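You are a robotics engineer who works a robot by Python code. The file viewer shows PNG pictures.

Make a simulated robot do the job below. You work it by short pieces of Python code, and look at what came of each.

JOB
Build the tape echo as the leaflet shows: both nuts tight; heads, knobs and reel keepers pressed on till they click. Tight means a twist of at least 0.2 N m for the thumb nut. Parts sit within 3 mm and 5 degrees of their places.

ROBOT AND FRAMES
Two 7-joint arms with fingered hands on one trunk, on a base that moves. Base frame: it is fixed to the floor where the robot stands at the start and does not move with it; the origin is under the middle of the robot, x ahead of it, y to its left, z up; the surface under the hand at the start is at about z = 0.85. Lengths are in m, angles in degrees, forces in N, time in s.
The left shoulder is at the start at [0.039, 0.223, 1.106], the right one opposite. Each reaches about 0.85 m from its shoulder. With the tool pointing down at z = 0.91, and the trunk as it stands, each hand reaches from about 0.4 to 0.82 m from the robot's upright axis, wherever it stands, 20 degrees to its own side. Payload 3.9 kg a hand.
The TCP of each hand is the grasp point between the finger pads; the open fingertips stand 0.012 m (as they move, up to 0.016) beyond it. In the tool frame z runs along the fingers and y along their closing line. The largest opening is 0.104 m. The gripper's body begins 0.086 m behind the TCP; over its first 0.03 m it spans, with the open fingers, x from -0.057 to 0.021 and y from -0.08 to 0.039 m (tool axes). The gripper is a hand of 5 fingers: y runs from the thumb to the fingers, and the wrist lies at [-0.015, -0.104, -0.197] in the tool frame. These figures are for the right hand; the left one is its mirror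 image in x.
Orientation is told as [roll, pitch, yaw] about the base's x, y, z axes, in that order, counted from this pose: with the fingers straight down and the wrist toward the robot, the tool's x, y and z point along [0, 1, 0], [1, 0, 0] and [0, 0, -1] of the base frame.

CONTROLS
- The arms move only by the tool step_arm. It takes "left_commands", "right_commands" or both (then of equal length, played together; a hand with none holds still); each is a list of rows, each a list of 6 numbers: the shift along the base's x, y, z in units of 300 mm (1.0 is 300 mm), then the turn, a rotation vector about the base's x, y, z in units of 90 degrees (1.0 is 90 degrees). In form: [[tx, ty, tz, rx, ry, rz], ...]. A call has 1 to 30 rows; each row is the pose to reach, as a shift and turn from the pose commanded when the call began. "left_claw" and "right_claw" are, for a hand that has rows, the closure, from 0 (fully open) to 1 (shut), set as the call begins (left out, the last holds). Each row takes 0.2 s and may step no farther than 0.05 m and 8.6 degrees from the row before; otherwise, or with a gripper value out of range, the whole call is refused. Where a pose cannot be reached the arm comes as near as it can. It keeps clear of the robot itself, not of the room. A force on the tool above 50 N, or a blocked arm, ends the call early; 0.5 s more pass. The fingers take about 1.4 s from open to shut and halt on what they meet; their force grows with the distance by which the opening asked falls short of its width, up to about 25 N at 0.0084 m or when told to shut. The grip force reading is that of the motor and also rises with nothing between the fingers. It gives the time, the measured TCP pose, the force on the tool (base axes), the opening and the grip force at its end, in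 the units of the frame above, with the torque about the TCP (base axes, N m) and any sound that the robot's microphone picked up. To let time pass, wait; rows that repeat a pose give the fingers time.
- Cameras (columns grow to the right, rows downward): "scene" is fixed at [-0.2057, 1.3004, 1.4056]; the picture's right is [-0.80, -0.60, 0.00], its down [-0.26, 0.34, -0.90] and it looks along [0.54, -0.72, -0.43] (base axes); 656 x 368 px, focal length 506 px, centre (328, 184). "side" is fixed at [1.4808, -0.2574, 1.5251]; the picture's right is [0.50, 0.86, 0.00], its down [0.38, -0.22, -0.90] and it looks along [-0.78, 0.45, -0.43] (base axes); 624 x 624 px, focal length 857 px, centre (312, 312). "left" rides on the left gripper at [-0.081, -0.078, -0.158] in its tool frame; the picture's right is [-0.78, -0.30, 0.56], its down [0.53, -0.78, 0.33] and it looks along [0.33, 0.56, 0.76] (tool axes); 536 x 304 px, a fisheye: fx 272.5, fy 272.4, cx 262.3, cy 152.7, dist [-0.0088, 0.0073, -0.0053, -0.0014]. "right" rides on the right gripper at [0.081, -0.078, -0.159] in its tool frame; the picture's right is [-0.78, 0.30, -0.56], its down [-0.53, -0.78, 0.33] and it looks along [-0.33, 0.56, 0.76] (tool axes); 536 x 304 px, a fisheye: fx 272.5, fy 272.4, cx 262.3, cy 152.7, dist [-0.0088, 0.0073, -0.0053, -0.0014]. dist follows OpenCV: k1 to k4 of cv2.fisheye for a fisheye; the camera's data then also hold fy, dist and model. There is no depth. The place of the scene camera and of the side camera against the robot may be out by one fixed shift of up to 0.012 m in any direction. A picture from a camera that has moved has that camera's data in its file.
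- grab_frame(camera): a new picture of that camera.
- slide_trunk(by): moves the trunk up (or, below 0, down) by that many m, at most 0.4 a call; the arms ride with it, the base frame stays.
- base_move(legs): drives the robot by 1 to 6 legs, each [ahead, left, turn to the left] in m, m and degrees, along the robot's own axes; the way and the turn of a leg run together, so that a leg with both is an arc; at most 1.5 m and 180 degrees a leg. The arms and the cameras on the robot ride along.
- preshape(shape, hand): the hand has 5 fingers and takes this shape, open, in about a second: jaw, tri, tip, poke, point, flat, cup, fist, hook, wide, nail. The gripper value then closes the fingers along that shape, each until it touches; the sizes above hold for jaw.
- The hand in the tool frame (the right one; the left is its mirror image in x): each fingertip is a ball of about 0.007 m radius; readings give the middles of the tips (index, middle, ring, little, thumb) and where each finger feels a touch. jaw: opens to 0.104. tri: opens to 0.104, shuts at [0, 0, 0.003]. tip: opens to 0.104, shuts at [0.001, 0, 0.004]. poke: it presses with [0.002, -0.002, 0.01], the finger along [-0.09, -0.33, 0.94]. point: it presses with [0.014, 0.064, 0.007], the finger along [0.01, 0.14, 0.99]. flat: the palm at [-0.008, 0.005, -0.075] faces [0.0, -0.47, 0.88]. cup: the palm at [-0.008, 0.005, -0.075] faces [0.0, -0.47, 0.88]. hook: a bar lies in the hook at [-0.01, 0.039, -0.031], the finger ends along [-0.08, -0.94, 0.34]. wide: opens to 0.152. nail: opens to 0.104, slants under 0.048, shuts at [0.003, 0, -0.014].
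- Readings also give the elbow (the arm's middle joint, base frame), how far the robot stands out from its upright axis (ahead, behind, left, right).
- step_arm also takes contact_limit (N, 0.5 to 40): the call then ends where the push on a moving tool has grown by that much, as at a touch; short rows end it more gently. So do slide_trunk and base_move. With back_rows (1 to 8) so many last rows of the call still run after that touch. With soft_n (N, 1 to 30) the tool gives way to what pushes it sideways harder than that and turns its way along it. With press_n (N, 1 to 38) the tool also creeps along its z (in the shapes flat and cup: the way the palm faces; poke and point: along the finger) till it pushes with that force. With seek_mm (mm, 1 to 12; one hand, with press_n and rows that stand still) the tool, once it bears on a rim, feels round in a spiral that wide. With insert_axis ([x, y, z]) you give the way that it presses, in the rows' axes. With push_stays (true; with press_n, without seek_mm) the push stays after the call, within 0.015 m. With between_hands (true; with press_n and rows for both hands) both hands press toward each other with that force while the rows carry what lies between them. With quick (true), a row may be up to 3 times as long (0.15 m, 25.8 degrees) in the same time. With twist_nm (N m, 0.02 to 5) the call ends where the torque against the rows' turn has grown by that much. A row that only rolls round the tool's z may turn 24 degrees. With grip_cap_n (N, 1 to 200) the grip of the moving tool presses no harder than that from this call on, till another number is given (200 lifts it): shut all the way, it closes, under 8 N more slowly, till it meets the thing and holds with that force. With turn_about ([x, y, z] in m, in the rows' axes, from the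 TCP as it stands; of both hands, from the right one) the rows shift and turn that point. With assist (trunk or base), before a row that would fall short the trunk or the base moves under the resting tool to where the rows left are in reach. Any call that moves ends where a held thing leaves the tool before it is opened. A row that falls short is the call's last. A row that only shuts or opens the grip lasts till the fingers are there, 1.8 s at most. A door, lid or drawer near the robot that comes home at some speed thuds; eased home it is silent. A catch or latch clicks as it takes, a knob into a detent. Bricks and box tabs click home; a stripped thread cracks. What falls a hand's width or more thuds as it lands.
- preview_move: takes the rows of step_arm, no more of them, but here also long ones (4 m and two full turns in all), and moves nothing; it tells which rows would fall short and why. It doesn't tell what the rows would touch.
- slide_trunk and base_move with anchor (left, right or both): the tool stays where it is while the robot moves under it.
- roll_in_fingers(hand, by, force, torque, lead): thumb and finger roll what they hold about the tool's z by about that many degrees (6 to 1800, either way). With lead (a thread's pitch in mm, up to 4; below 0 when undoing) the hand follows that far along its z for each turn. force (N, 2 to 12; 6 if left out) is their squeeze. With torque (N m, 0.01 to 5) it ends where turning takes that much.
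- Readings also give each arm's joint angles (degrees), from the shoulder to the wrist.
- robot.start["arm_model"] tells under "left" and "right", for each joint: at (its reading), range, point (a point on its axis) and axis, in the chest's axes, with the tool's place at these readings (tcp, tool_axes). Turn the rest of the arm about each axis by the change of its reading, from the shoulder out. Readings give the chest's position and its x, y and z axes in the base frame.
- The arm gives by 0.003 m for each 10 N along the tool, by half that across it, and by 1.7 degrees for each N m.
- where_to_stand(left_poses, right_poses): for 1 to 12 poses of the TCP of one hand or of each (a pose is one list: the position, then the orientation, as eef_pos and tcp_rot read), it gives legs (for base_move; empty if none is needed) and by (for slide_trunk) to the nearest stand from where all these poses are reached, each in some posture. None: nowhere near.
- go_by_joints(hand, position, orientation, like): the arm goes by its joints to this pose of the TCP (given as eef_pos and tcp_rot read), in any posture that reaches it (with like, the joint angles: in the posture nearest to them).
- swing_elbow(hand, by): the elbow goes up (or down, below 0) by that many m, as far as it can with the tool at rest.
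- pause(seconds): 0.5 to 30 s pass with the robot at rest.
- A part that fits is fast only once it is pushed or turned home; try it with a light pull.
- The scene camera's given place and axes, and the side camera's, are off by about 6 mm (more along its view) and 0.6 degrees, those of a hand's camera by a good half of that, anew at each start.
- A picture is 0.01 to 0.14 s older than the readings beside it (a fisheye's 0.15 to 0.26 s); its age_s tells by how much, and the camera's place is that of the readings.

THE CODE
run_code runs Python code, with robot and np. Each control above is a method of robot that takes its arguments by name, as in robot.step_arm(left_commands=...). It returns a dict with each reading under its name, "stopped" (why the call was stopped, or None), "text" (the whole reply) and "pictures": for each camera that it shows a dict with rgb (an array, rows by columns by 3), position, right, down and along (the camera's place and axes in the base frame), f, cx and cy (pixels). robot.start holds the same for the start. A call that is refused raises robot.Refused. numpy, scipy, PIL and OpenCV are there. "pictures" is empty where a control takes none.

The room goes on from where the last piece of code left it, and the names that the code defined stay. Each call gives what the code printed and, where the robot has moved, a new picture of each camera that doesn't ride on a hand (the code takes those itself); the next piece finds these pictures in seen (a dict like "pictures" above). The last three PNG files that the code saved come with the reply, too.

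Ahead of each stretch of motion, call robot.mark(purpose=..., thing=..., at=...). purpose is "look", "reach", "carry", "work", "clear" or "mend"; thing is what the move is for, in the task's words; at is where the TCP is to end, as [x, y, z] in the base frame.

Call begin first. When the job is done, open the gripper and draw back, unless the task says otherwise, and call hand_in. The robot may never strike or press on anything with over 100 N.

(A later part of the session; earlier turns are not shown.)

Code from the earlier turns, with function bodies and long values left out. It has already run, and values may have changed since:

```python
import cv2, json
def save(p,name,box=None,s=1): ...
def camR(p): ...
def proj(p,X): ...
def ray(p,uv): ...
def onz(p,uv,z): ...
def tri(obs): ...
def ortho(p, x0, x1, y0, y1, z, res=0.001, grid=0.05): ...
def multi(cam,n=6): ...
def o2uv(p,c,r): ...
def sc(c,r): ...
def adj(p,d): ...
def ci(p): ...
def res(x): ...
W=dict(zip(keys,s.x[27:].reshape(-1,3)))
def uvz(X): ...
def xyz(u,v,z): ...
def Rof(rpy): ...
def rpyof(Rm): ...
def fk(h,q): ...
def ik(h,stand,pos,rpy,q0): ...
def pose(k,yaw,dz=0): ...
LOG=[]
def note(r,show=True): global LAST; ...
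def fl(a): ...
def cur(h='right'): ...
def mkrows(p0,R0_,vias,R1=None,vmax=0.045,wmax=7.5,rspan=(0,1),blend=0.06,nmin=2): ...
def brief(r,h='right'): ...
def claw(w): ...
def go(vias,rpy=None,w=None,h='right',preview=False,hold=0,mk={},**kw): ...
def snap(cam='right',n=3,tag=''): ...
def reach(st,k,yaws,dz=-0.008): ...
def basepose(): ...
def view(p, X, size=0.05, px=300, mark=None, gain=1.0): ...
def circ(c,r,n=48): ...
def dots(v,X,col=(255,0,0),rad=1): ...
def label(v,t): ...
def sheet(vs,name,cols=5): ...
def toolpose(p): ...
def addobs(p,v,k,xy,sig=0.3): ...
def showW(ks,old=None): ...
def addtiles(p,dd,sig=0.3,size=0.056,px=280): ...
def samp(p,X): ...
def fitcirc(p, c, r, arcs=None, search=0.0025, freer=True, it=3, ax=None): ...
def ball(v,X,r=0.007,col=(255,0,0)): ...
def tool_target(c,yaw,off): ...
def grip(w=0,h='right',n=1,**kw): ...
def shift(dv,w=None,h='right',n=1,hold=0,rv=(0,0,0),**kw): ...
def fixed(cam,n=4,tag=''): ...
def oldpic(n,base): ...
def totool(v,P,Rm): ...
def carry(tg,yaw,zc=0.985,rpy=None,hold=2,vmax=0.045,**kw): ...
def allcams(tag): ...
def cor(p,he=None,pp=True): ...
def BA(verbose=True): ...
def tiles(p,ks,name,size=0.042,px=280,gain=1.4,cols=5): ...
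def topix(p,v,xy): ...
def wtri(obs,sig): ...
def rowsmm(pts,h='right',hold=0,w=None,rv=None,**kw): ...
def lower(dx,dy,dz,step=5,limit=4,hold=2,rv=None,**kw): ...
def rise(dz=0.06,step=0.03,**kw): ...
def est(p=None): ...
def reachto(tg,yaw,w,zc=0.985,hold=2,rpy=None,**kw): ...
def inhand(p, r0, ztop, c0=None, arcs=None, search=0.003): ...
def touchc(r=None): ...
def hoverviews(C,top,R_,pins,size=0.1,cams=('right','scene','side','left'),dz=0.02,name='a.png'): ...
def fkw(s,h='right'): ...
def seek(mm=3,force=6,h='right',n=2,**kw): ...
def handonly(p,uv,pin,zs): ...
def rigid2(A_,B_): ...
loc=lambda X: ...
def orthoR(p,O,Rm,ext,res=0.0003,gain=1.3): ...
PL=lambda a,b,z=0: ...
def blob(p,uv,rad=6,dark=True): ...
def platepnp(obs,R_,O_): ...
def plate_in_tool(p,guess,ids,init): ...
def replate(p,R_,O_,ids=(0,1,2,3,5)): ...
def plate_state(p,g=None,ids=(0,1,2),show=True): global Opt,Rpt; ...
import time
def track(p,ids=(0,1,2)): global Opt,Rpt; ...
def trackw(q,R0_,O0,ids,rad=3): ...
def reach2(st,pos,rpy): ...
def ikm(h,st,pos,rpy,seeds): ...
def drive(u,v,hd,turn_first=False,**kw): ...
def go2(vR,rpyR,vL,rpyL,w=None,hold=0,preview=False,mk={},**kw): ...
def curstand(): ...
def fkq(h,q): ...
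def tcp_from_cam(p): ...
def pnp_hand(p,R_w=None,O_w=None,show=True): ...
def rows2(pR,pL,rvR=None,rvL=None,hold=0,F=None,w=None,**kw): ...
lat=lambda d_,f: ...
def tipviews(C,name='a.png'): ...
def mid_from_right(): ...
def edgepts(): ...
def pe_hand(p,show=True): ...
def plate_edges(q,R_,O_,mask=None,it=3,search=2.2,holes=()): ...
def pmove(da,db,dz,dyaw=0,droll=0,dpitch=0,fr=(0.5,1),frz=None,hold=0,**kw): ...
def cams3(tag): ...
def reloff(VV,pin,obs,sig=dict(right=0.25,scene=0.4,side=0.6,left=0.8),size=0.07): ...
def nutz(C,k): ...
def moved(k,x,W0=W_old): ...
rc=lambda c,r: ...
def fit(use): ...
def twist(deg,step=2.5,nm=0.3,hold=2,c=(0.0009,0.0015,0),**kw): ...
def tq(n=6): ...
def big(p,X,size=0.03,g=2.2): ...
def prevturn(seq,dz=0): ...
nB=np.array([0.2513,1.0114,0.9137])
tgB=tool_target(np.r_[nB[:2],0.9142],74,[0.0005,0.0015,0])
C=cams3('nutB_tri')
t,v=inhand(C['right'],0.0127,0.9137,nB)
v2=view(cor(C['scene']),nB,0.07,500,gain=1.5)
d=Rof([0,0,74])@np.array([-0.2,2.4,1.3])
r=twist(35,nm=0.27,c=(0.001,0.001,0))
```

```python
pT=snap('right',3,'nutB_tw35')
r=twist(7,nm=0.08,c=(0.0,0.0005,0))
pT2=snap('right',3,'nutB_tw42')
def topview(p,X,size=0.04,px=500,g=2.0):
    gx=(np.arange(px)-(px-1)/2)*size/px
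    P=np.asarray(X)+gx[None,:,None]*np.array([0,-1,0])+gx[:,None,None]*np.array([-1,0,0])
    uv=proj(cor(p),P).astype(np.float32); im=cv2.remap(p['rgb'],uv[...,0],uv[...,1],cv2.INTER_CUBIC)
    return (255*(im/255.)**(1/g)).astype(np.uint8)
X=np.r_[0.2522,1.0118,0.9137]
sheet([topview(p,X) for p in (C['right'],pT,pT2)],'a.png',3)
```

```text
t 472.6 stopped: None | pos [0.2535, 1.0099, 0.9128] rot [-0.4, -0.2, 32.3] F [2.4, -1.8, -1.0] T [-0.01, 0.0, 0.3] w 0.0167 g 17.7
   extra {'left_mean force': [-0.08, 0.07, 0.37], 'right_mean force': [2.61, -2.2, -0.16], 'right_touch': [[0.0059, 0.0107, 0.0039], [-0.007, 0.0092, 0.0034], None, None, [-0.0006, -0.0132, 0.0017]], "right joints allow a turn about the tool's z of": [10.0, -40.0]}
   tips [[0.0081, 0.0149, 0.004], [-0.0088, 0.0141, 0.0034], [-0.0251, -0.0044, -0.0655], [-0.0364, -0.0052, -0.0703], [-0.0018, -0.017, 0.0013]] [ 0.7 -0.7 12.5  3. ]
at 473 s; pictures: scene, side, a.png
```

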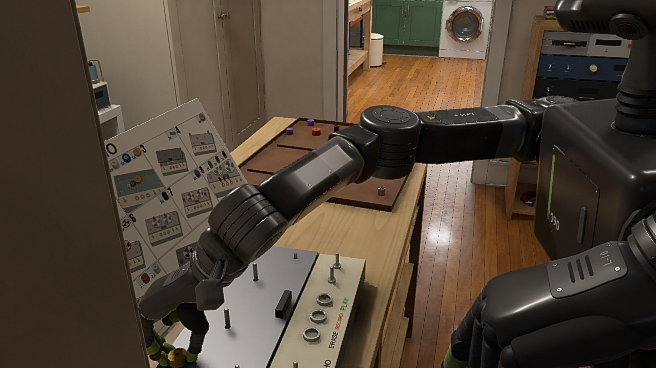

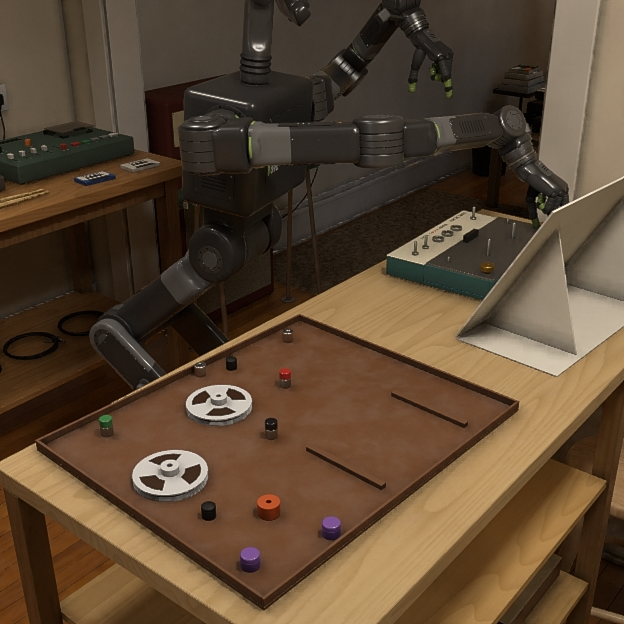

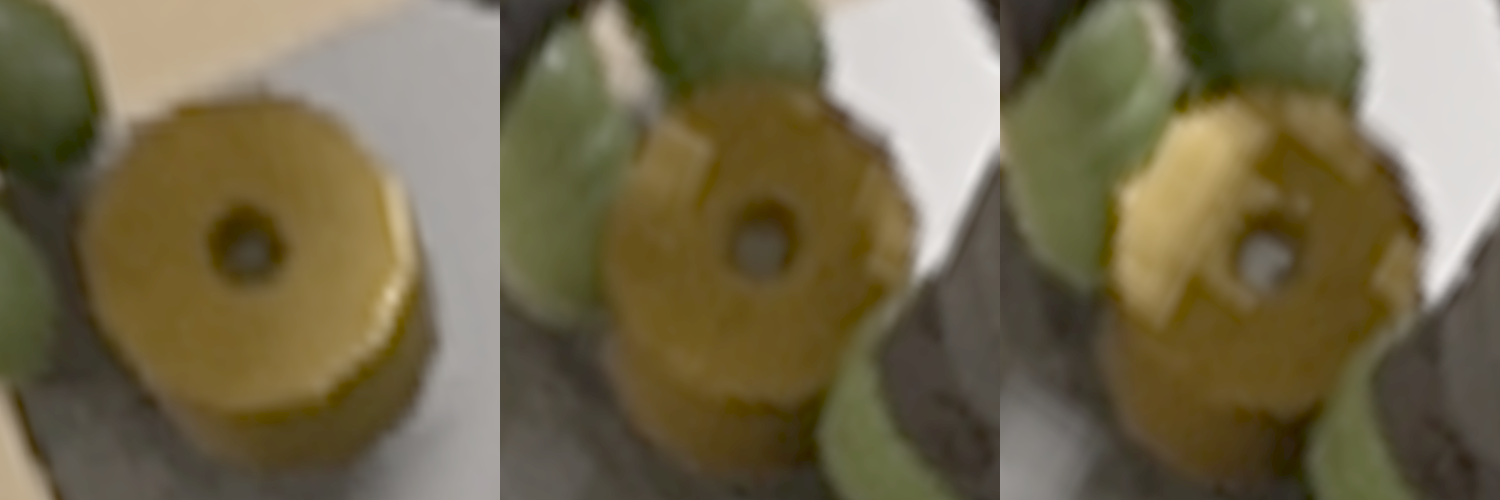

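```python
r=shift([0,0,0],n=2,hold=1,rv=(0,0,10))
print(r['right_fingertips'],touchc(r))
```

```text
t 473.6 stopped: None | pos [0.2542, 1.0088, 0.913] rot [-0.4, -0.3, 41.9] F [3.4, -4.1, 0.3] T [0.04, 0.01, 0.22] w 0.0161 g 17.5
   extra {'right_touch': [[0.0058, 0.0119, 0.0046], [-0.0069, 0.0077, 0.0028], None, None, [0.0038, -0.0124, 0.003]], "right joints allow a turn about the tool's z of": [20.0, -30.0]}
[[0.0076, 0.0163, 0.0042], [-0.0088, 0.0133, 0.0034], [-0.0251, -0.0044, -0.0655], [-0.0364, -0.0052, -0.0703], [0.0021, -0.0171, 0.0034]] [ 2.7 -0.1 12.4  3.5]
at 474 s; pictures: scene, side
```

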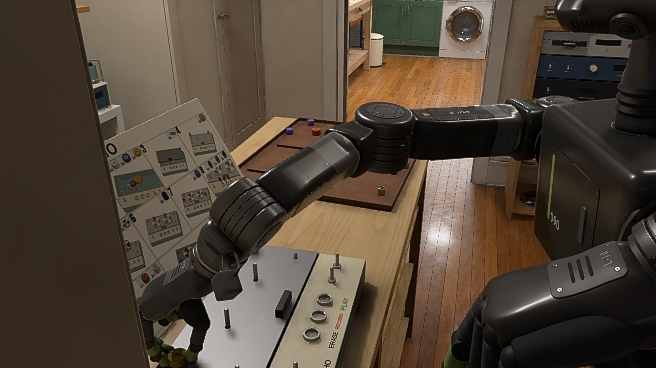

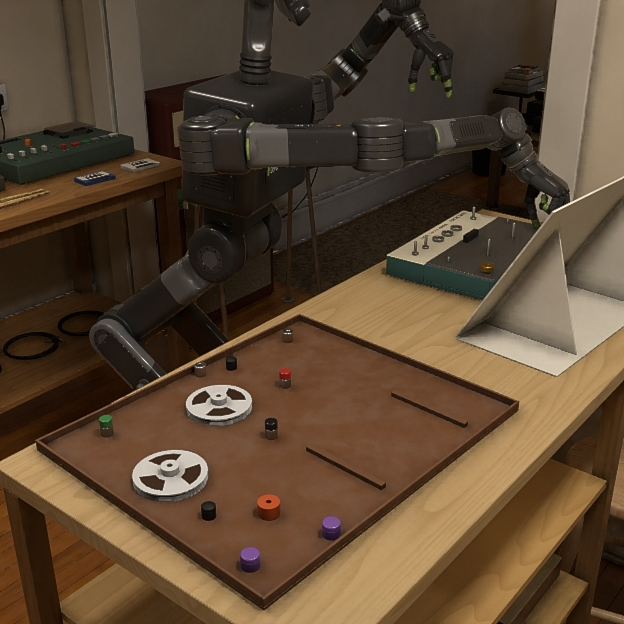

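```python
p=cur()[0]
dd=xyz(-0.03,-0.02,0)*1000
robot.mark(purpose='clear',thing='second thumb nut',at=fl(p+np.r_[dd[:2],75]/1000))
r=rowsmm([[0,0,0],[0,0,0],[0,0,1],[0,0,12],[dd[0]*0.2,dd[1]*0.2,42],[dd[0],dd[1],75]],w=0.042)
C=cams3('nuts_done')
vs=[]
for k in ('reelA','reelB'):
    v=view(cor(C['side']),W[k]-[0,0,0.008],0.12,600,gain=1.0); dots(v,circ(W[k],0.012,24)); dots(v,circ(W[k]-[0,0,0.0095],0.012,24),(0,255,255)); dots(v,circ(W[k]-[0,0,0.0095],0.049,48),(0,255,255)); vs.append(v)
for k in ('reelA','reelB'):
    v=view(cor(C['scene']),W[k]-[0,0,0.008],0.12,600,gain=1.0); dots(v,circ(W[k],0.012,24)); dots(v,circ(W[k]-[0,0,0.0095],0.012,24),(0,255,255)); dots(v,circ(W[k]-[0,0,0.0095],0.049,48),(0,255,255)); vs.append(v)
sheet(vs,'a.png',2)
save(C['right'],'b.png',s=2.5)
```

```text
t 477.4 stopped: None | pos [0.2291, 0.9851, 0.9889] rot [-0.1, -0.3, 41.9] F [-0.1, 0.1, 0.2] T [0.01, 0.02, -0.03] w 0.0431 g 0.1
   extra {"right joints allow a turn about the tool's z of": [30.0, -40.0]}
   moved [-25.1 -23.7  75.9]
at 477 s; pictures: scene, side, a.png, b.png
```

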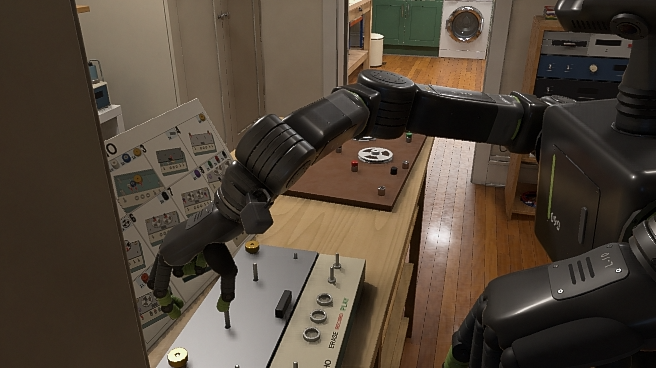

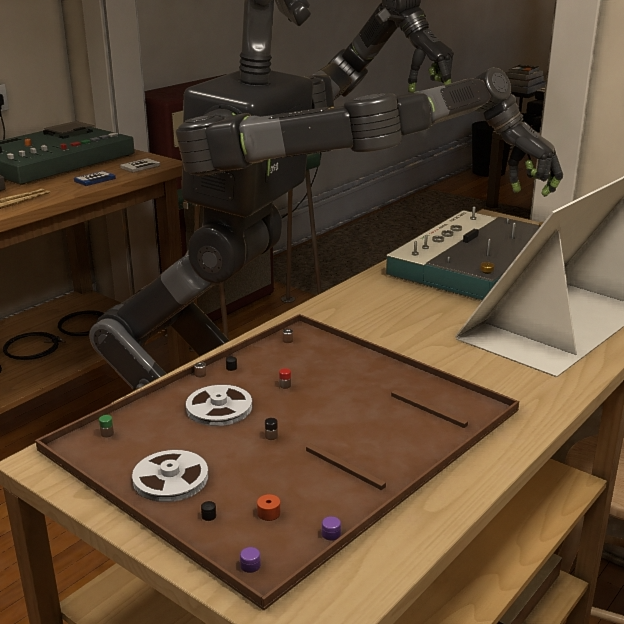

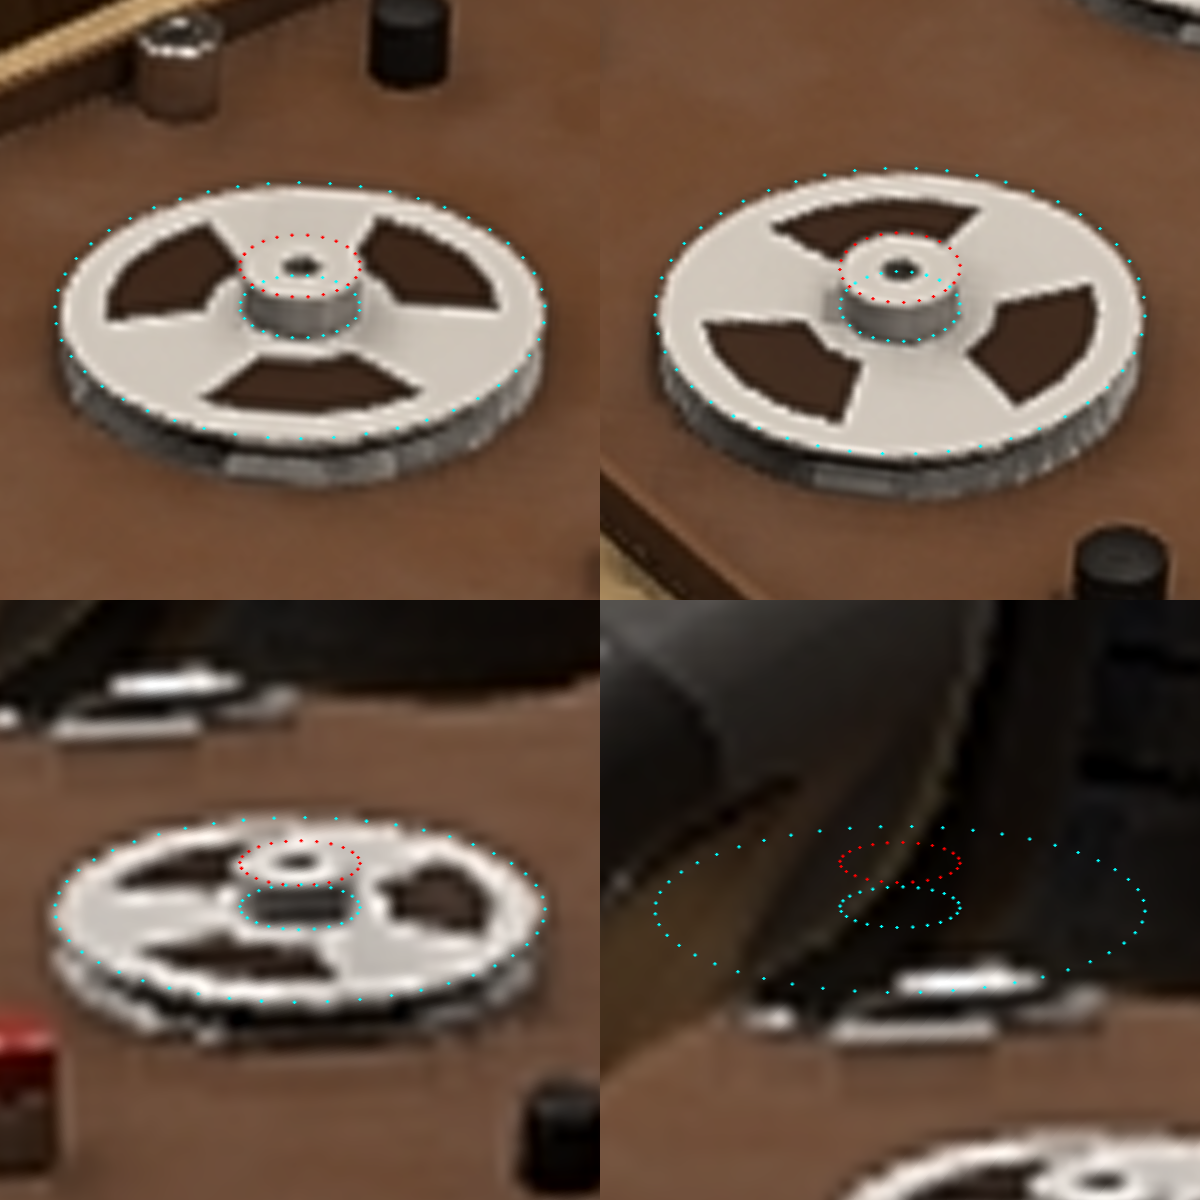

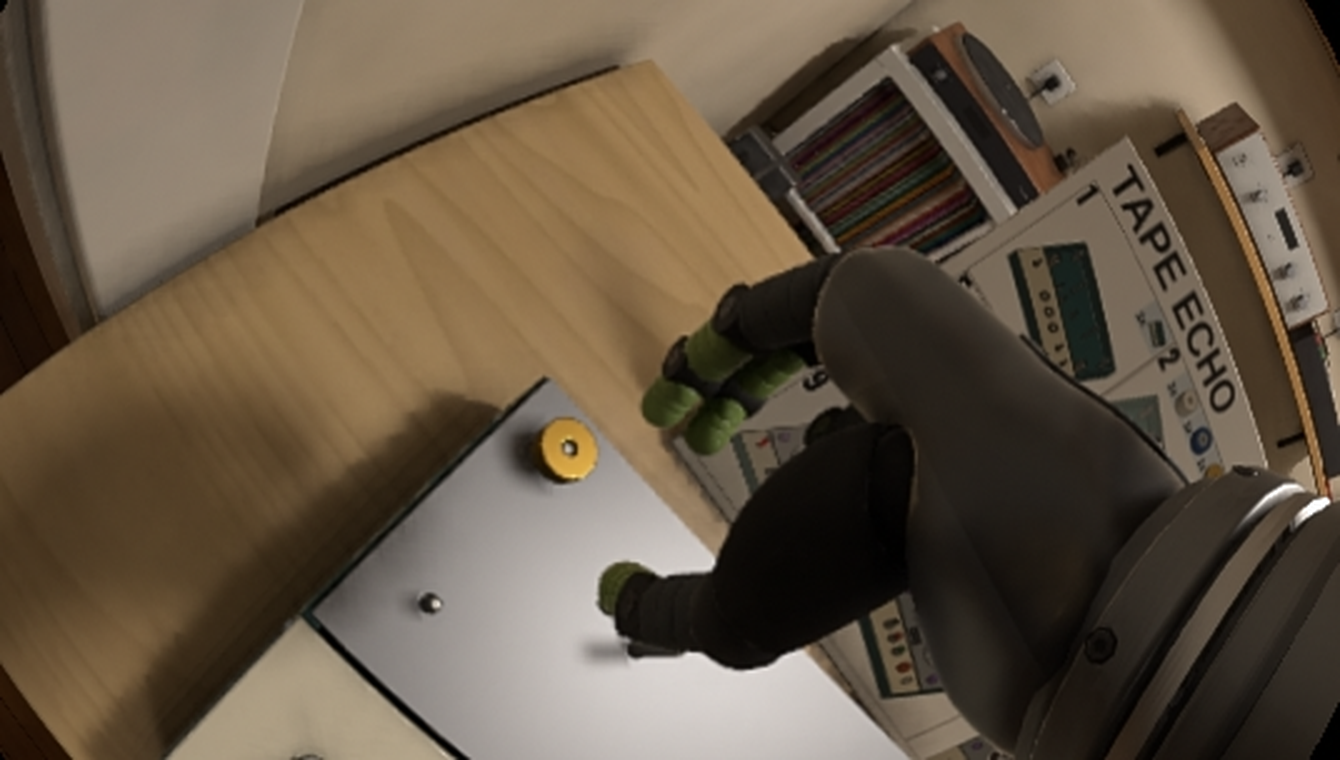

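```python
ps=cor(C['scene']); v=view(ps,np.mean([W[k] for k in('tL','tR','kL','kR')],0),0.36,1100,gain=1.3)
dots(v,[W[k] for k in ('tL','tR','spL','spR','gL','gR','sK','sR','sG','kL','kO','kR')],(255,0,0),1.5); save(v,'b.png',box=(0,200,1100,900))
tg=tool_target(np.r_[W['reelA'][:2],0.8780],-10,[0.0005,0.001,0])
robot.mark(purpose='reach',thing='first reel',at=fl(tg))
r=reachto(tg,-10,0.042,zc=0.989,hold=4)
print(r['right_joint angles'],r.get('right_touch'),r['right_fingertips'])
p=snap('right',3,'reelA_around'); t,v=inhand(p,0.012,0.8756,W['reelA']); save(v,'a.png'); print(est(p))
```

```text
t 484.0 stopped: None | pos [0.4783, 0.1545, 0.8781] rot [-0.1, 0.0, -10.0] F [0.1, 0.1, 0.5] T [0.01, 0.0, -0.01] w 0.0431 g 0.0
   extra {'left_mean force': [0.03, -0.09, -0.04], 'right_mean force': [-0.01, 0.1, -0.13], 'right_touch': [[0.0128, 0.0285, 0.0118], None, None, None, None], "right joints allow a turn about the tool's z of": [160.0, -20.0]}
[112.1, 110.3, -105.3, 97.6, -117.9, 60.7, -141.0] [[0.0128, 0.0285, 0.0118], None, None, None, None] [[0.0085, 0.028, 0.0031], [-0.0092, 0.0277, 0.0028], [-0.0253, -0.0073, -0.0543], [-0.0376, -0.008, -0.0615], [-0.0003, -0.0288, 0.002]]
top centre [0.4792 0.1588 0.8756] r 12.01 e 0.05 in tool [4.9 1.9 1.9]
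[0.47740362 0.15440296 0.87778011]
at 484 s; pictures: scene, side, b.png, a.png
```

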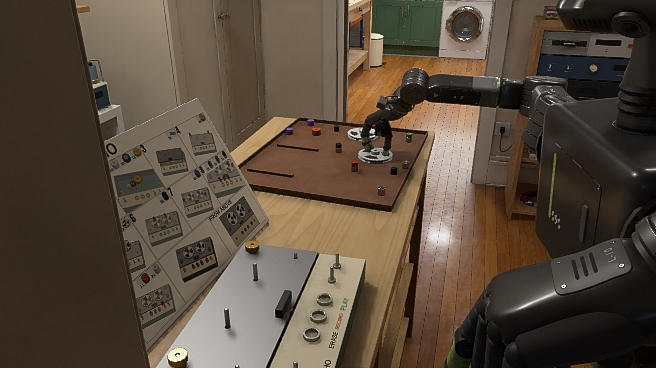

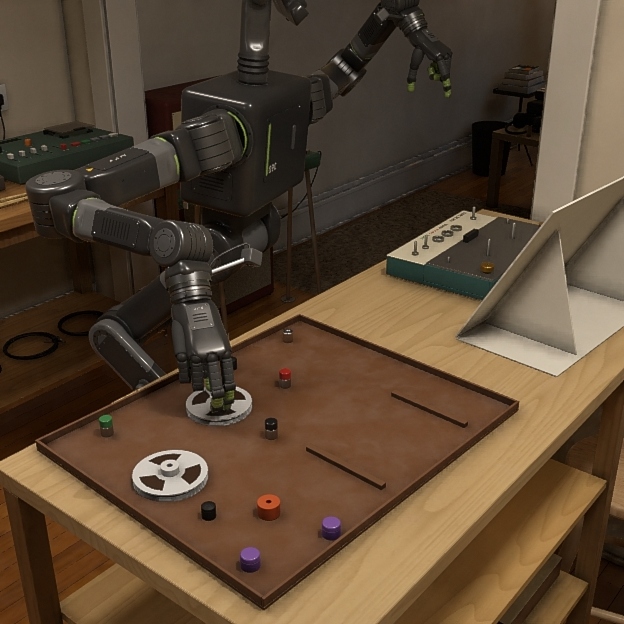

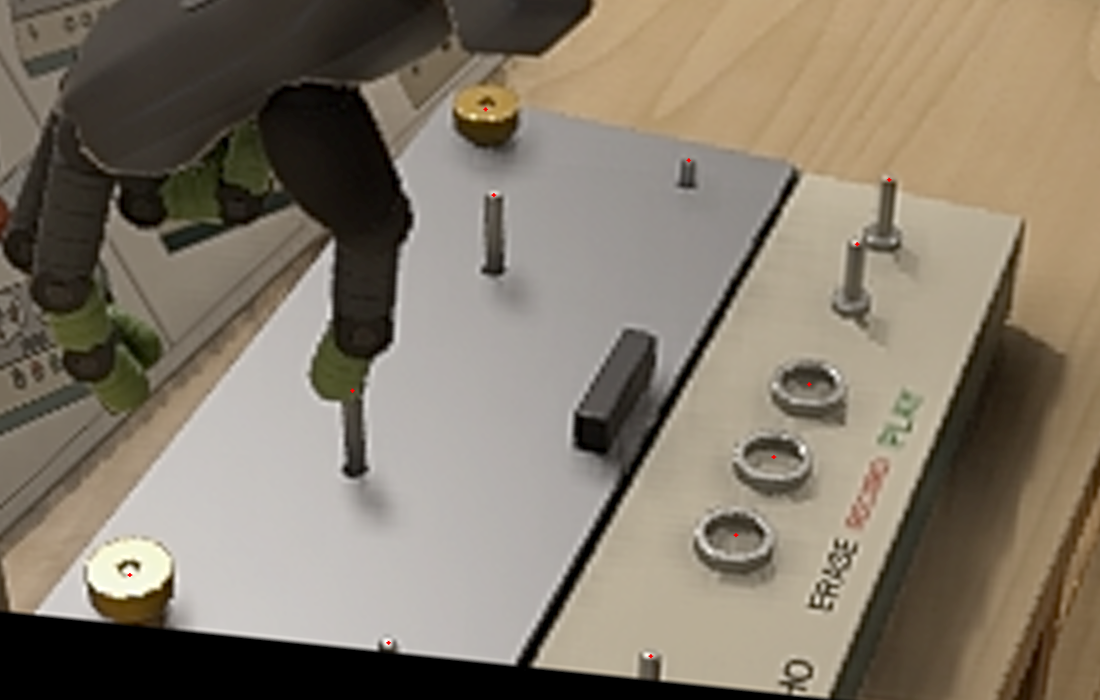

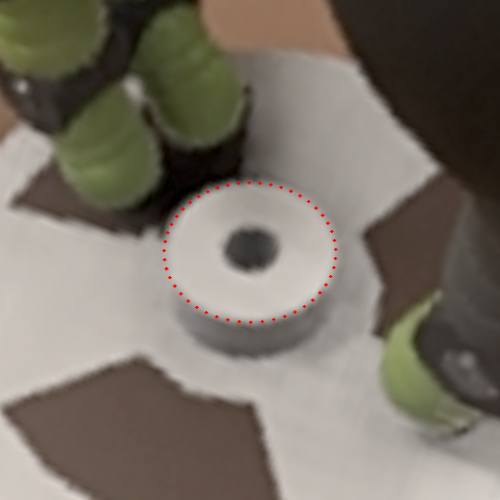

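```python
d=Rof([0,0,-10])@np.array([4.2,0.6,0.2])
r=rowsmm([d],hold=5,w=0,grip_cap_n=15); print(r['right_fingertips'],r.get('right_touch'),touchc(r))
p=snap('right',3,'reelA_grip'); tR_,v=inhand(p,0.012,0.8756,W['reelA']); save(v,'a.png'); print(est(p))
```

```text
t 485.7 stopped: None | pos [0.478, 0.1589, 0.8768] rot [-0.1, 0.1, -10.0] F [-0.5, -0.4, 1.0] T [0.0, 0.01, 0.0] w 0.0184 g 10.4
   extra {'left_mean force': [-0.09, -0.25, -0.03], 'right_mean force': [0.45, -0.08, 1.65], 'right_touch': [[0.0072, 0.0098, 0.0042], [-0.0066, 0.0098, 0.0026], None, None, [0.0022, -0.0122, 0.0041]], "right joints allow a turn about the tool's z of": [160.0, -20.0]}
   moved [-0.3  4.4 -1.3]
[[0.0082, 0.0137, 0.0038], [-0.009, 0.0139, 0.0028], [-0.0249, -0.0073, -0.0579], [-0.0362, -0.0089, -0.0636], [0.0002, -0.0169, 0.0016]] [[0.0072, 0.0098, 0.0042], [-0.0066, 0.0098, 0.0026], None, None, [0.0022, -0.0122, 0.0041]] [ 0.3 -0.2 12.1  3.6]
top centre [0.4766 0.1581 0.8756] r 11.78 e 0.09 in tool [-0.6 -1.   1.3]
[0.47784729 0.15873851 0.8768489 ]
at 486 s; pictures: scene, side, a.png
```

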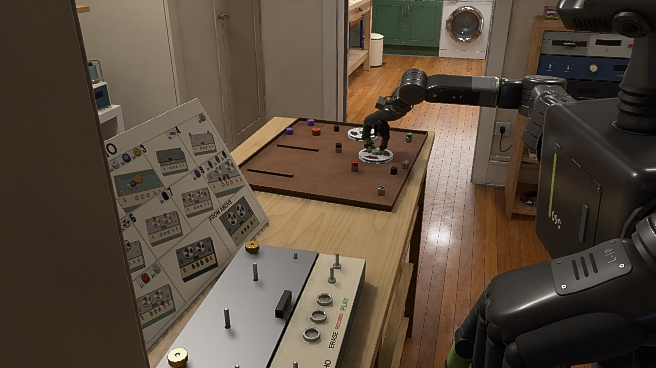

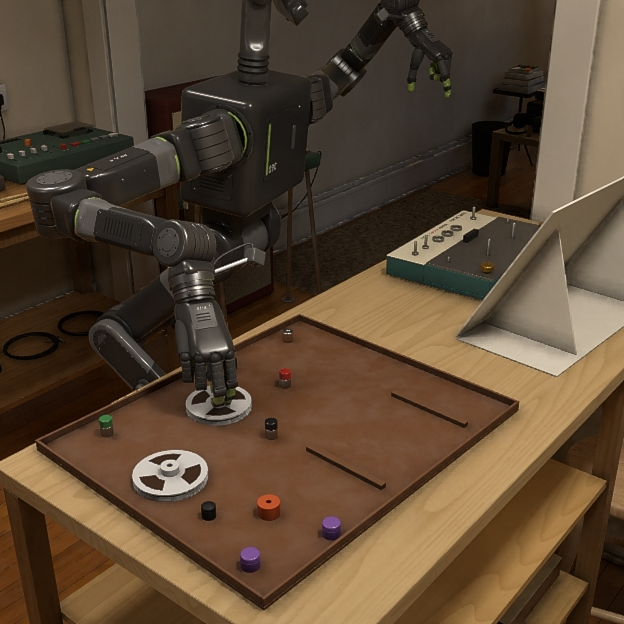

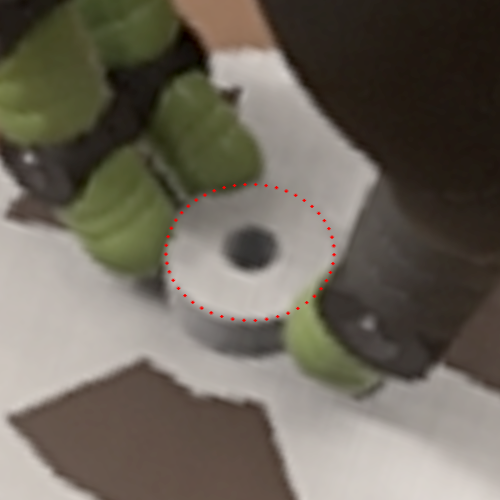

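```python
tg=tool_target(np.r_[W['spL'][:2],0.972],45,[0.0,0.0,0])
robot.mark(purpose='carry',thing='first reel',at=fl(np.r_[tg[:2],0.922]))
r=carry(tg,45,zc=1.0,hold=3); print(r['right_joint angles'],touchc(r))
time.sleep(0.4)
C=cams3('reelA_hover')
P_=est(C['right']); top=P_+cur()[1]@np.array([0,0,0.0013]); print(P_,top)
VV=hoverviews(C,top,0.012,['spL','gL','tL','spR'],size=0.14,cams=('right','scene','side'),dz=0.025)
for v in VV.values(): dots(v,circ(top-[0,0,0.0096],0.049,48),(255,255,0)); dots(v,np.r_[W['spL'][:2],0.899],(0,255,255),1.5)
sheet(list(VV.values()),'a.png',2)
```

```text
t 488.9 stopped: stopped in row 14 (right hand): the held thing left the tool; the commanded pose is now the measured one | pos [0.3724, 0.5034, 1.0009] rot [-0.1, -0.3, 19.2] F [-0.6, -0.7, 0.3] T [0.02, 0.02, 0.05] w 0.0 g 0.1
   extra {"right joints allow a turn about the tool's z of": [300.0, -40.0], 'stopped in row 14 (right hand)': 'the held thing left the tool; the commanded pose is now the measured one'}
[114.0, 76.3, -90.7, 125.1, -110.3, 85.3, -115.9] None
[0.37290268 0.50294496 1.00023228] [0.37290986 0.50294506 0.9989323 ]
at 489 s; pictures: scene, side, a.png
```

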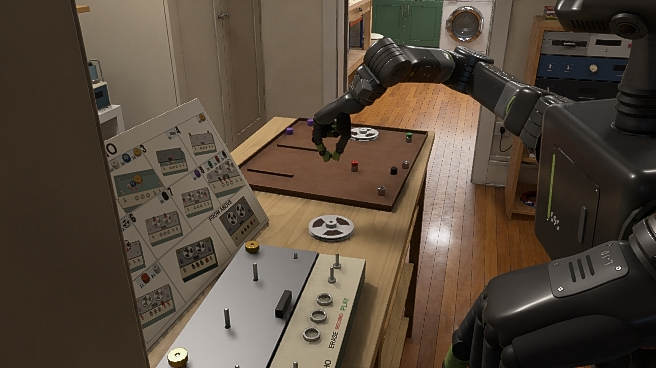

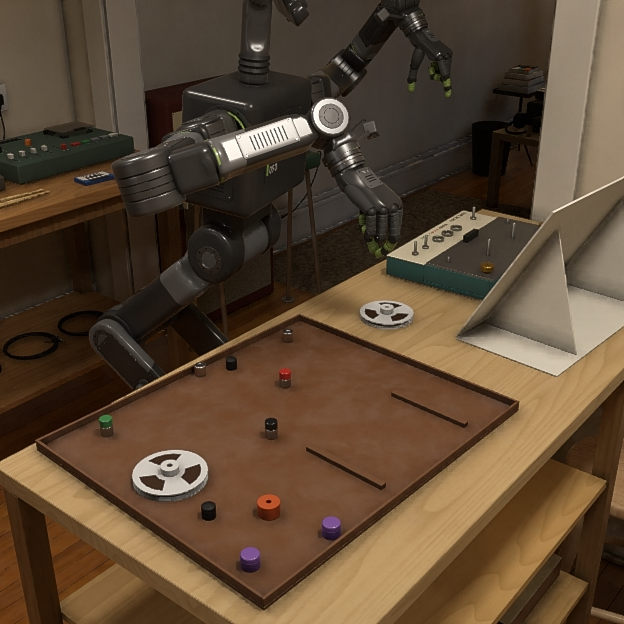

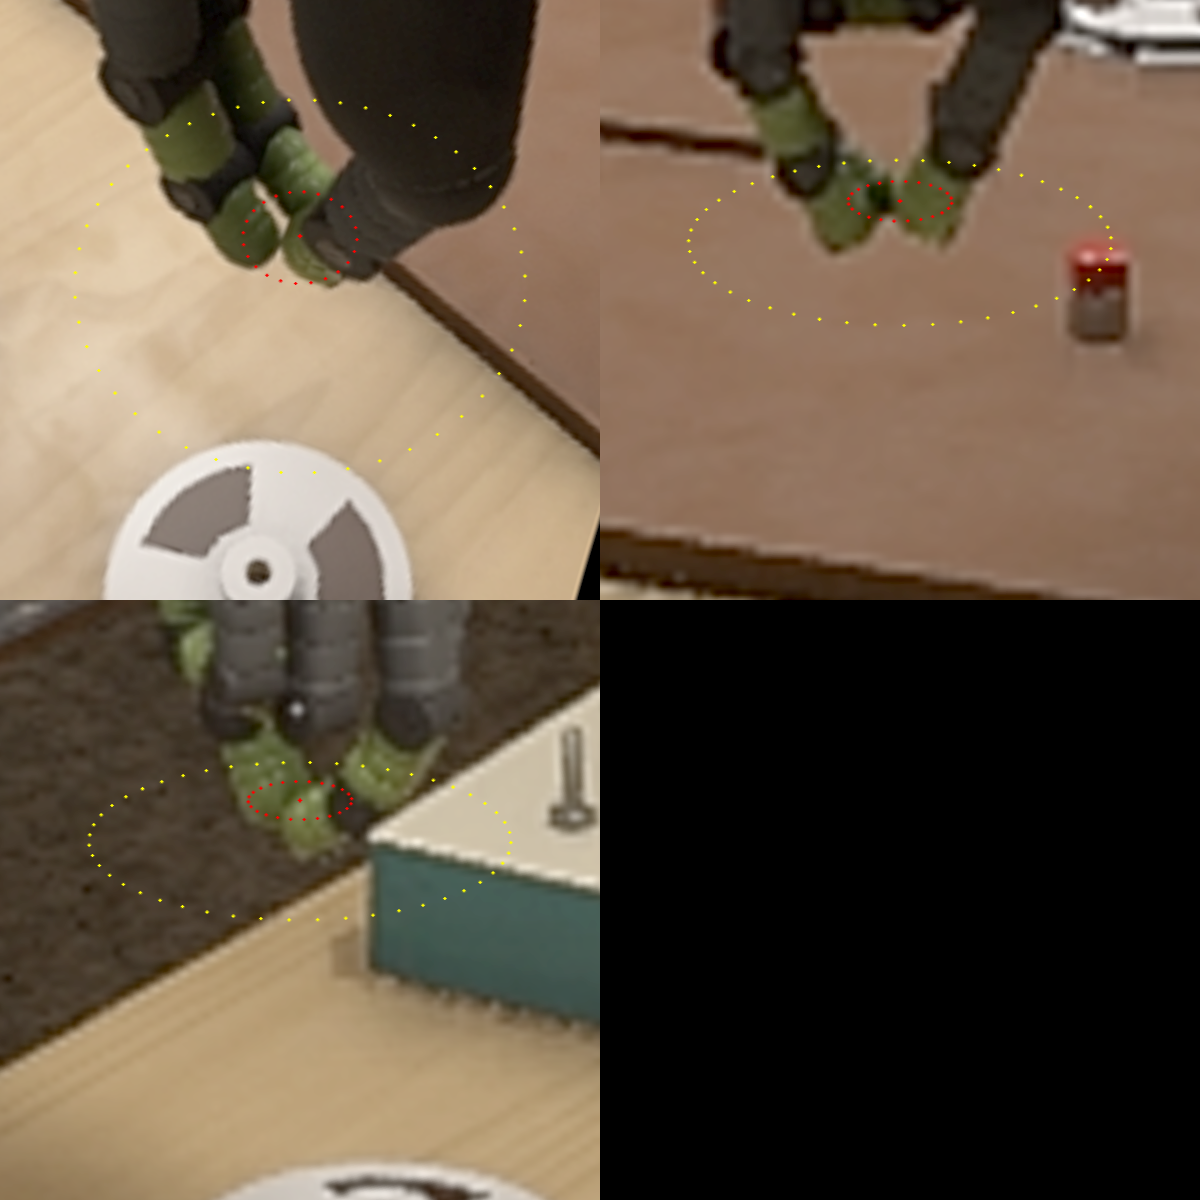

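```python
for r in LOG:
    T=r.get('right_touch')
    if T and any(t is not None and t[2]>0.0075 for t in T): print(r['clock'],r['right_shape'],r['right_grip_width'],r['right_eef_pos'],r['right_ft_force'],T,[r['right_fingertips'][i] for i in (0,1,4)])
print(LOG[-1]['text'][-600:])
for sh in ('tri',):
    A=np.array([r['right_fingertips'] for r in LOG if r['right_shape']==sh and r['right_grip_width']>0.085]); print(sh,len(A),np.round(A.mean(0)*1000,1))
pr=cor(C['right']); X0=onz(VV['right'],(258,572),0.8716); print(X0,uvz(X0))
vs=[view(cor(C[c]),X0-[0,0,0.008],0.13,600,gain=1.0) for c in ('right','scene','side')]
for v in vs: dots(v,X0,rad=1.5)
sheet(vs,'a.png',3); VR=vs
save(C['right'],'b.png',s=2)
```

```text
88.9 tri 0.0177 [0.6106, 0.3113, 0.8796] [0.0, -0.4, 1.3] [None, None, None, None, [0.0002, -0.0149, 0.0101]] [[0.0084, 0.015, 0.004], [-0.0087, 0.0165, 0.0033], [-0.0002, -0.0163, 0.0037]]
90.6 tri 0.0068 [0.6101, 0.3095, 0.8798] [-0.3, 0.0, 3.9] [[0.0105, 0.0075, 0.0037], [-0.0088, 0.0072, 0.0019], None, None, [-0.0035, -0.0143, 0.0103]] [[0.0112, 0.0107, 0.0039], [-0.0094, 0.0115, 0.0033], [0.0005, -0.012, 0.0034]]
93.4 tri 0.0057 [0.6122, 0.3105, 0.8941] [0.7, 0.1, -3.6] [[0.0073, 0.0073, 0.0019], [-0.0053, 0.0084, 0.0032], None, None, [-0.0012, -0.0129, 0.0101]] [[0.0079, 0.0102, 0.0051], [-0.004, 0.0119, 0.0044], [0.0005, -0.0119, 0.0028]]
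94.4 tri 0.0066 [0.6122, 0.3104, 0.8941] [-0.5, -0.1, -4.9] [[0.0087, 0.0074, 0.0025], [-0.0125, 0.0085, 0.0029], None, None, [-0.0051, -0.0138, 0.0118]] [[0.0083, 0.0116, 0.0038], [-0.0123, 0.0121, 0.0037], [0.0006, -0.0114, 0.0033]]
133.8 tip 0.0851 [0.7175, 0.1587, 0.8663] [0.9, 0.4, 2.0] [None, None, None, None, [-0.005, -0.0568, 0.0098]] [[0.0002, 0.0507, 0.0044], [-0.0089, -0.004, -0.0472], [0.0002, -0.0523, 0.0032]]
135.7 tip 0.084 [0.7146, 0.164, 0.8688] [0.2, -4.5, 5.7] [[0.0051, 0.0336, 0.0068], None, None, None, [-0.0048, -0.043, 0.01]] [[0.0, 0.0327, 0.0057], [-0.009, -0.0038, -0.0521], [-0.0003, -0.0391, 0.0054]]
136.2 tip 0.0854 [0.7152, 0.1652, 0.8681] [0.9, -2.4, 3.1] [[0.0041, 0.0448, 0.0053], None, None, None, [-0.0027, -0.0476, 0.0089]] [[-0.0013, 0.0449, 0.0055], [-0.0091, -0.0028, -0.0542], [-0.0018, -0.0442, 0.0036]]
170.0 tip 0.0435 [0.5202, 0.2762, 0.8672] [0.5, -0.2, 1.4] [[0.0034, 0.0307, 0.0128], None, None, None, None] [[-0.0006, 0.0288, 0.0038], [-0.0089, -0.004, -0.0471], [-0.0005, -0.029, 0.0023]]
213.0 tip 0.025 [0.3547, 0.7473, 0.9127] [0.5, -0.1, 1.7] [[0.0083, 0.0207, 0.0115], None, None, None, None] [[0.0058, 0.0195, 0.0031], [-0.0081, -0.0023, -0.0504], [-0.0053, -0.021, 0.0023]]
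484.0 tri 0.0431 [0.4783, 0.1545, 0.8781] [0.1, 0.1, 0.5] [[0.0128, 0.0285, 0.0118], None, None, None, None] [[0.0085, 0.028, 0.0031], [-0.0092, 0.0277, 0.0028], [-0.0003, -0.0288, 0.002]]
1], [-0.036, -0.0086, -0.0617], [-0.0001, -0.0093, 0.0031]]
right_joint angles: [114.0, 76.3, -90.7, 125.1, -110.3, 85.3, -115.9]
right_elbow: [0.2379, 0.1646, 1.1365]
right joints allow a turn about the tool's z of: [300.0, -40.0]
trunk travel left (down, up): [-0.224, 0.168]
robot x, y, heading: [-0.179, 0.525, 35.2]
stands out: [0.485, 0.407, 0.616, 0.605]
chest position: [-0.1811, 0.5245, 1.1089]
chest axes: [[0.8125, 0.5743, -0.0999], [-0.5771, 0.8167, 0.0011], [0.0822, 0.0567, 0.995]]
stopped in row 14 (right hand): the held thing left the tool; the commanded pose is now the measured one
tri 5 [[  8.2  57.8   2.9]
 [ -8.8  57.6   4.1]
 [-24.9  -7.2 -54.7]
 [-36.6  -8.2 -60.3]
 [  0.  -59.    1.6]]
[0.3479411 0.5291131 0.8716   ] [0.50792502 0.37820081 0.8716    ]
at 489 s; pictures: a.png, b.png
```

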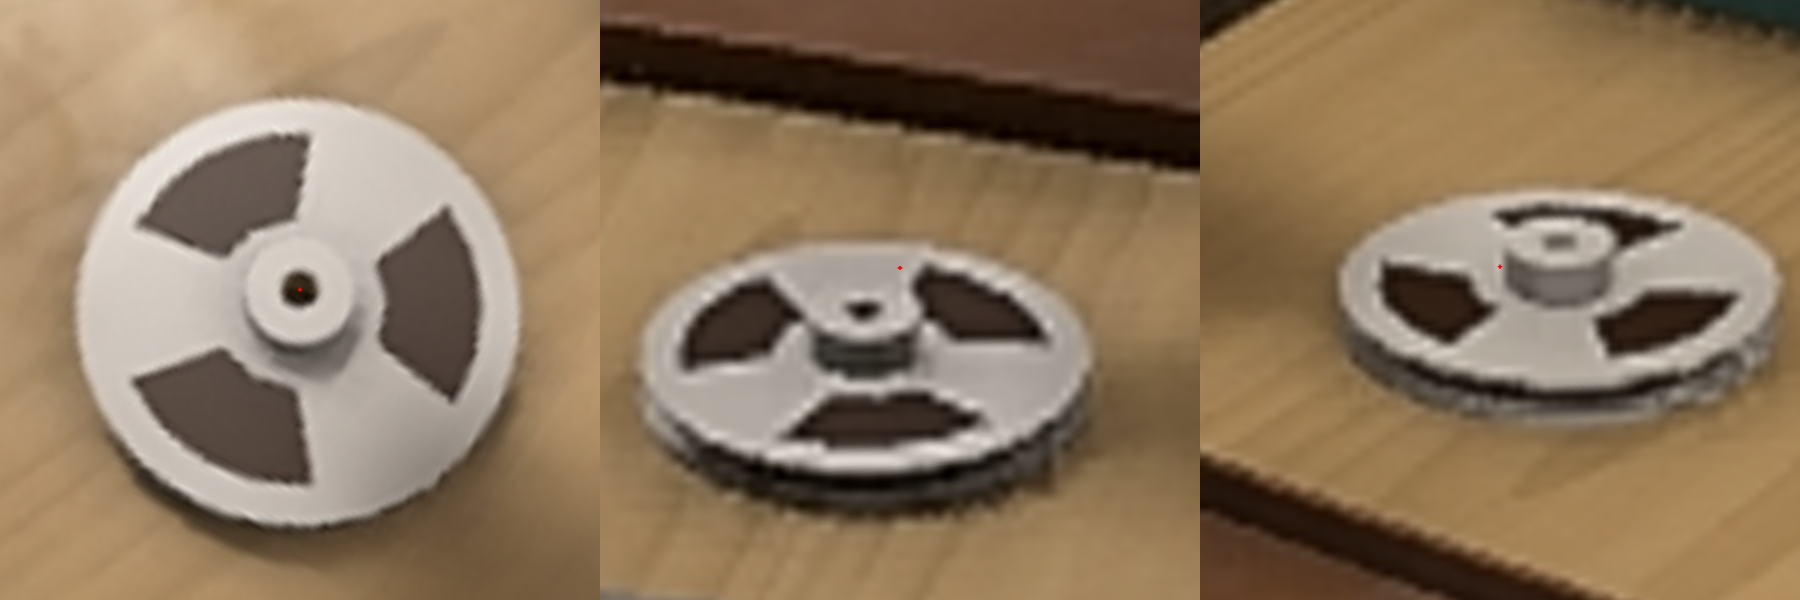

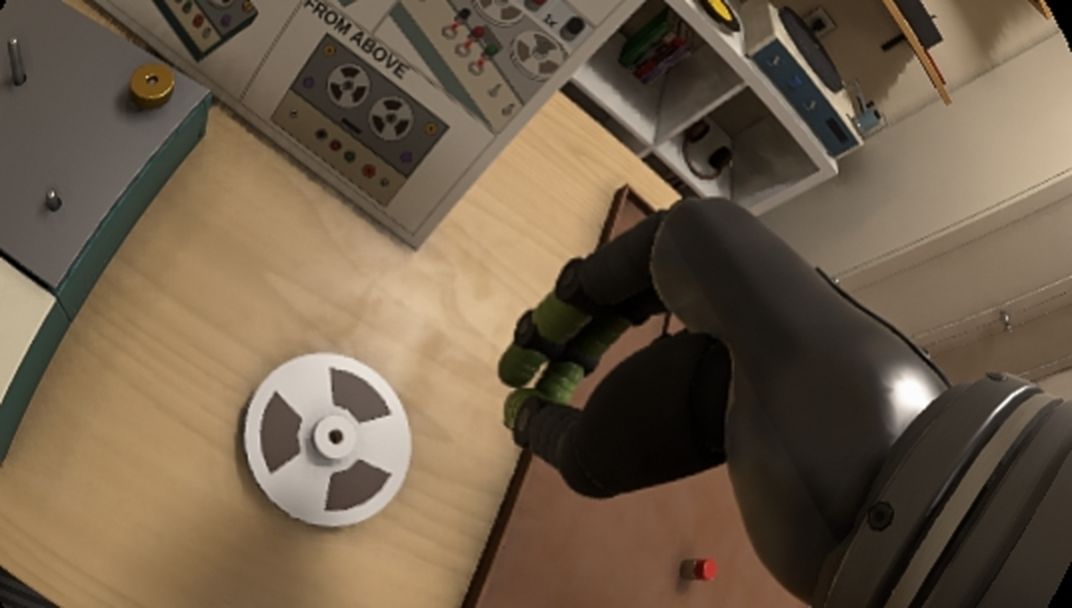

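```python
C=cams3('reelA_fallen')
X0=tri([(VR[1],(262,310)),(VR[2],(359,241))])[0]; print(X0)
vs=[view(cor(C[c]),X0-[0,0,0.008],0.13,600,gain=1.0) for c in ('right','scene','side')]
for v in vs: dots(v,X0,rad=1.5); dots(v,circ(X0-[0,0,0.0096],0.049,36),(0,255,255))
sheet(vs,'a.png',3); VR=vs
print(est(C['right']),tcp_from_cam(C['right'])[0],cur()[0])
```

```text
[0.34404815 0.54778371 0.87101414]
[0.37290268 0.50294496 1.00023228] [0.37340537 0.50248992 0.99956456] [0.3724 0.5034 1.0009]
at 489 s; pictures: a.png
```

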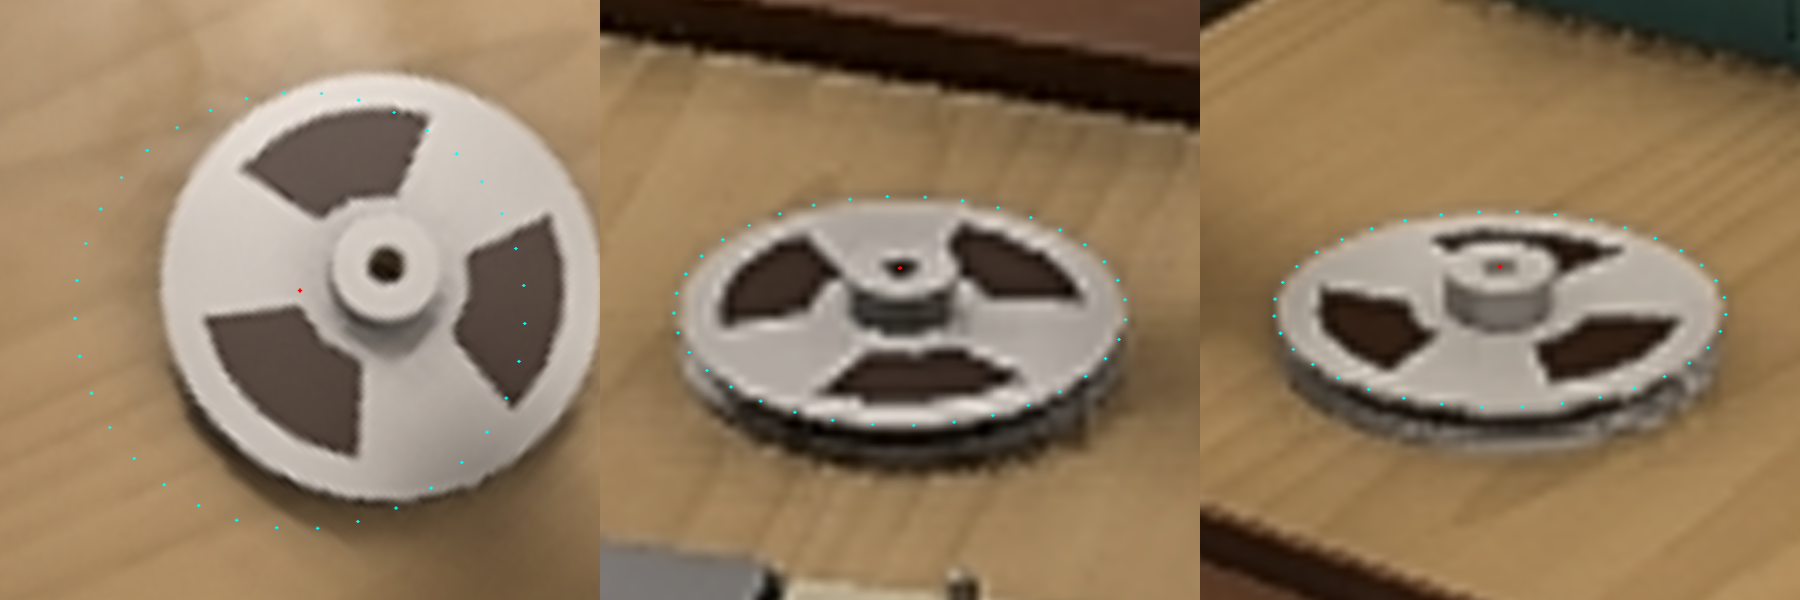

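```python
W['reelA']=np.array([0.3440,0.5478,0.8710])
print(reach2(curstand(),np.r_[W['spL'][:2],0.91],[0,0,24]),reach2(curstand(),np.r_[W['spL'][:2],0.96],[0,0,24]))
tg=tool_target(np.r_[W['reelA'][:2],0.881],24,[0.0,-0.0003,0])
robot.mark(purpose='mend',thing='first reel',at=fl(np.r_[tg[:2],0.861]))
p0=cur()[0]
r=go([np.r_[tg[:2],0.95],tg],[0,-1.1,24],w=0.104,hold=4,mk=dict(rspan=(0.0,0.7),blend=0.04,vmax=0.022))
print(r['right_fingertips'])
C=cams3('reelA_over')
t,v=inhand(C['right'],0.012,0.8710,W['reelA']); print(est(C['right']))
vs=[view(cor(C[c]),W['reelA']-[0,0,0.0],0.16,600,gain=1.2) for c in ('right','scene','side')]
for v in vs: dots(v,W['reelA'],rad=1.5); dots(v,circ(W['reelA']-[0,0,0.0096],0.049,36),(0,255,255))
sheet(vs,'a.png',3)
```

```text
([105.0, -2.0, -104.0, 72.0, -114.0, 77.0, -90.0], np.float64(0.0), 21) ([111.0, -2.0, -103.0, 71.0, -109.0, 79.0, -93.0], np.float64(0.0), 21)
t 492.6 stopped: None | pos [0.3455, 0.5482, 0.8814] rot [-0.3, -0.9, 23.9] F [-0.4, 0.1, 0.3] T [-0.03, 0.0, 0.01] w 0.0982 g 0.1
   extra {'left_mean force': [-0.14, 0.03, -0.16], 'right_mean force': [0.01, 0.13, 0.18], "right joints allow a turn about the tool's z of": [300.0, -40.0]}
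[[0.0093, 0.0582, 0.0032], [-0.0072, 0.059, 0.0042], [-0.026, -0.007, -0.0561], [-0.036, -0.0086, -0.0617], [-0.0001, -0.0585, 0.0015]]
top centre [0.3434 0.5476 0.871 ] r 11.95 e 0.08 in tool [-0.6 -1.4  9. ]
[0.34494063 0.54848661 0.88069604]
at 493 s; pictures: scene, side, a.png
```

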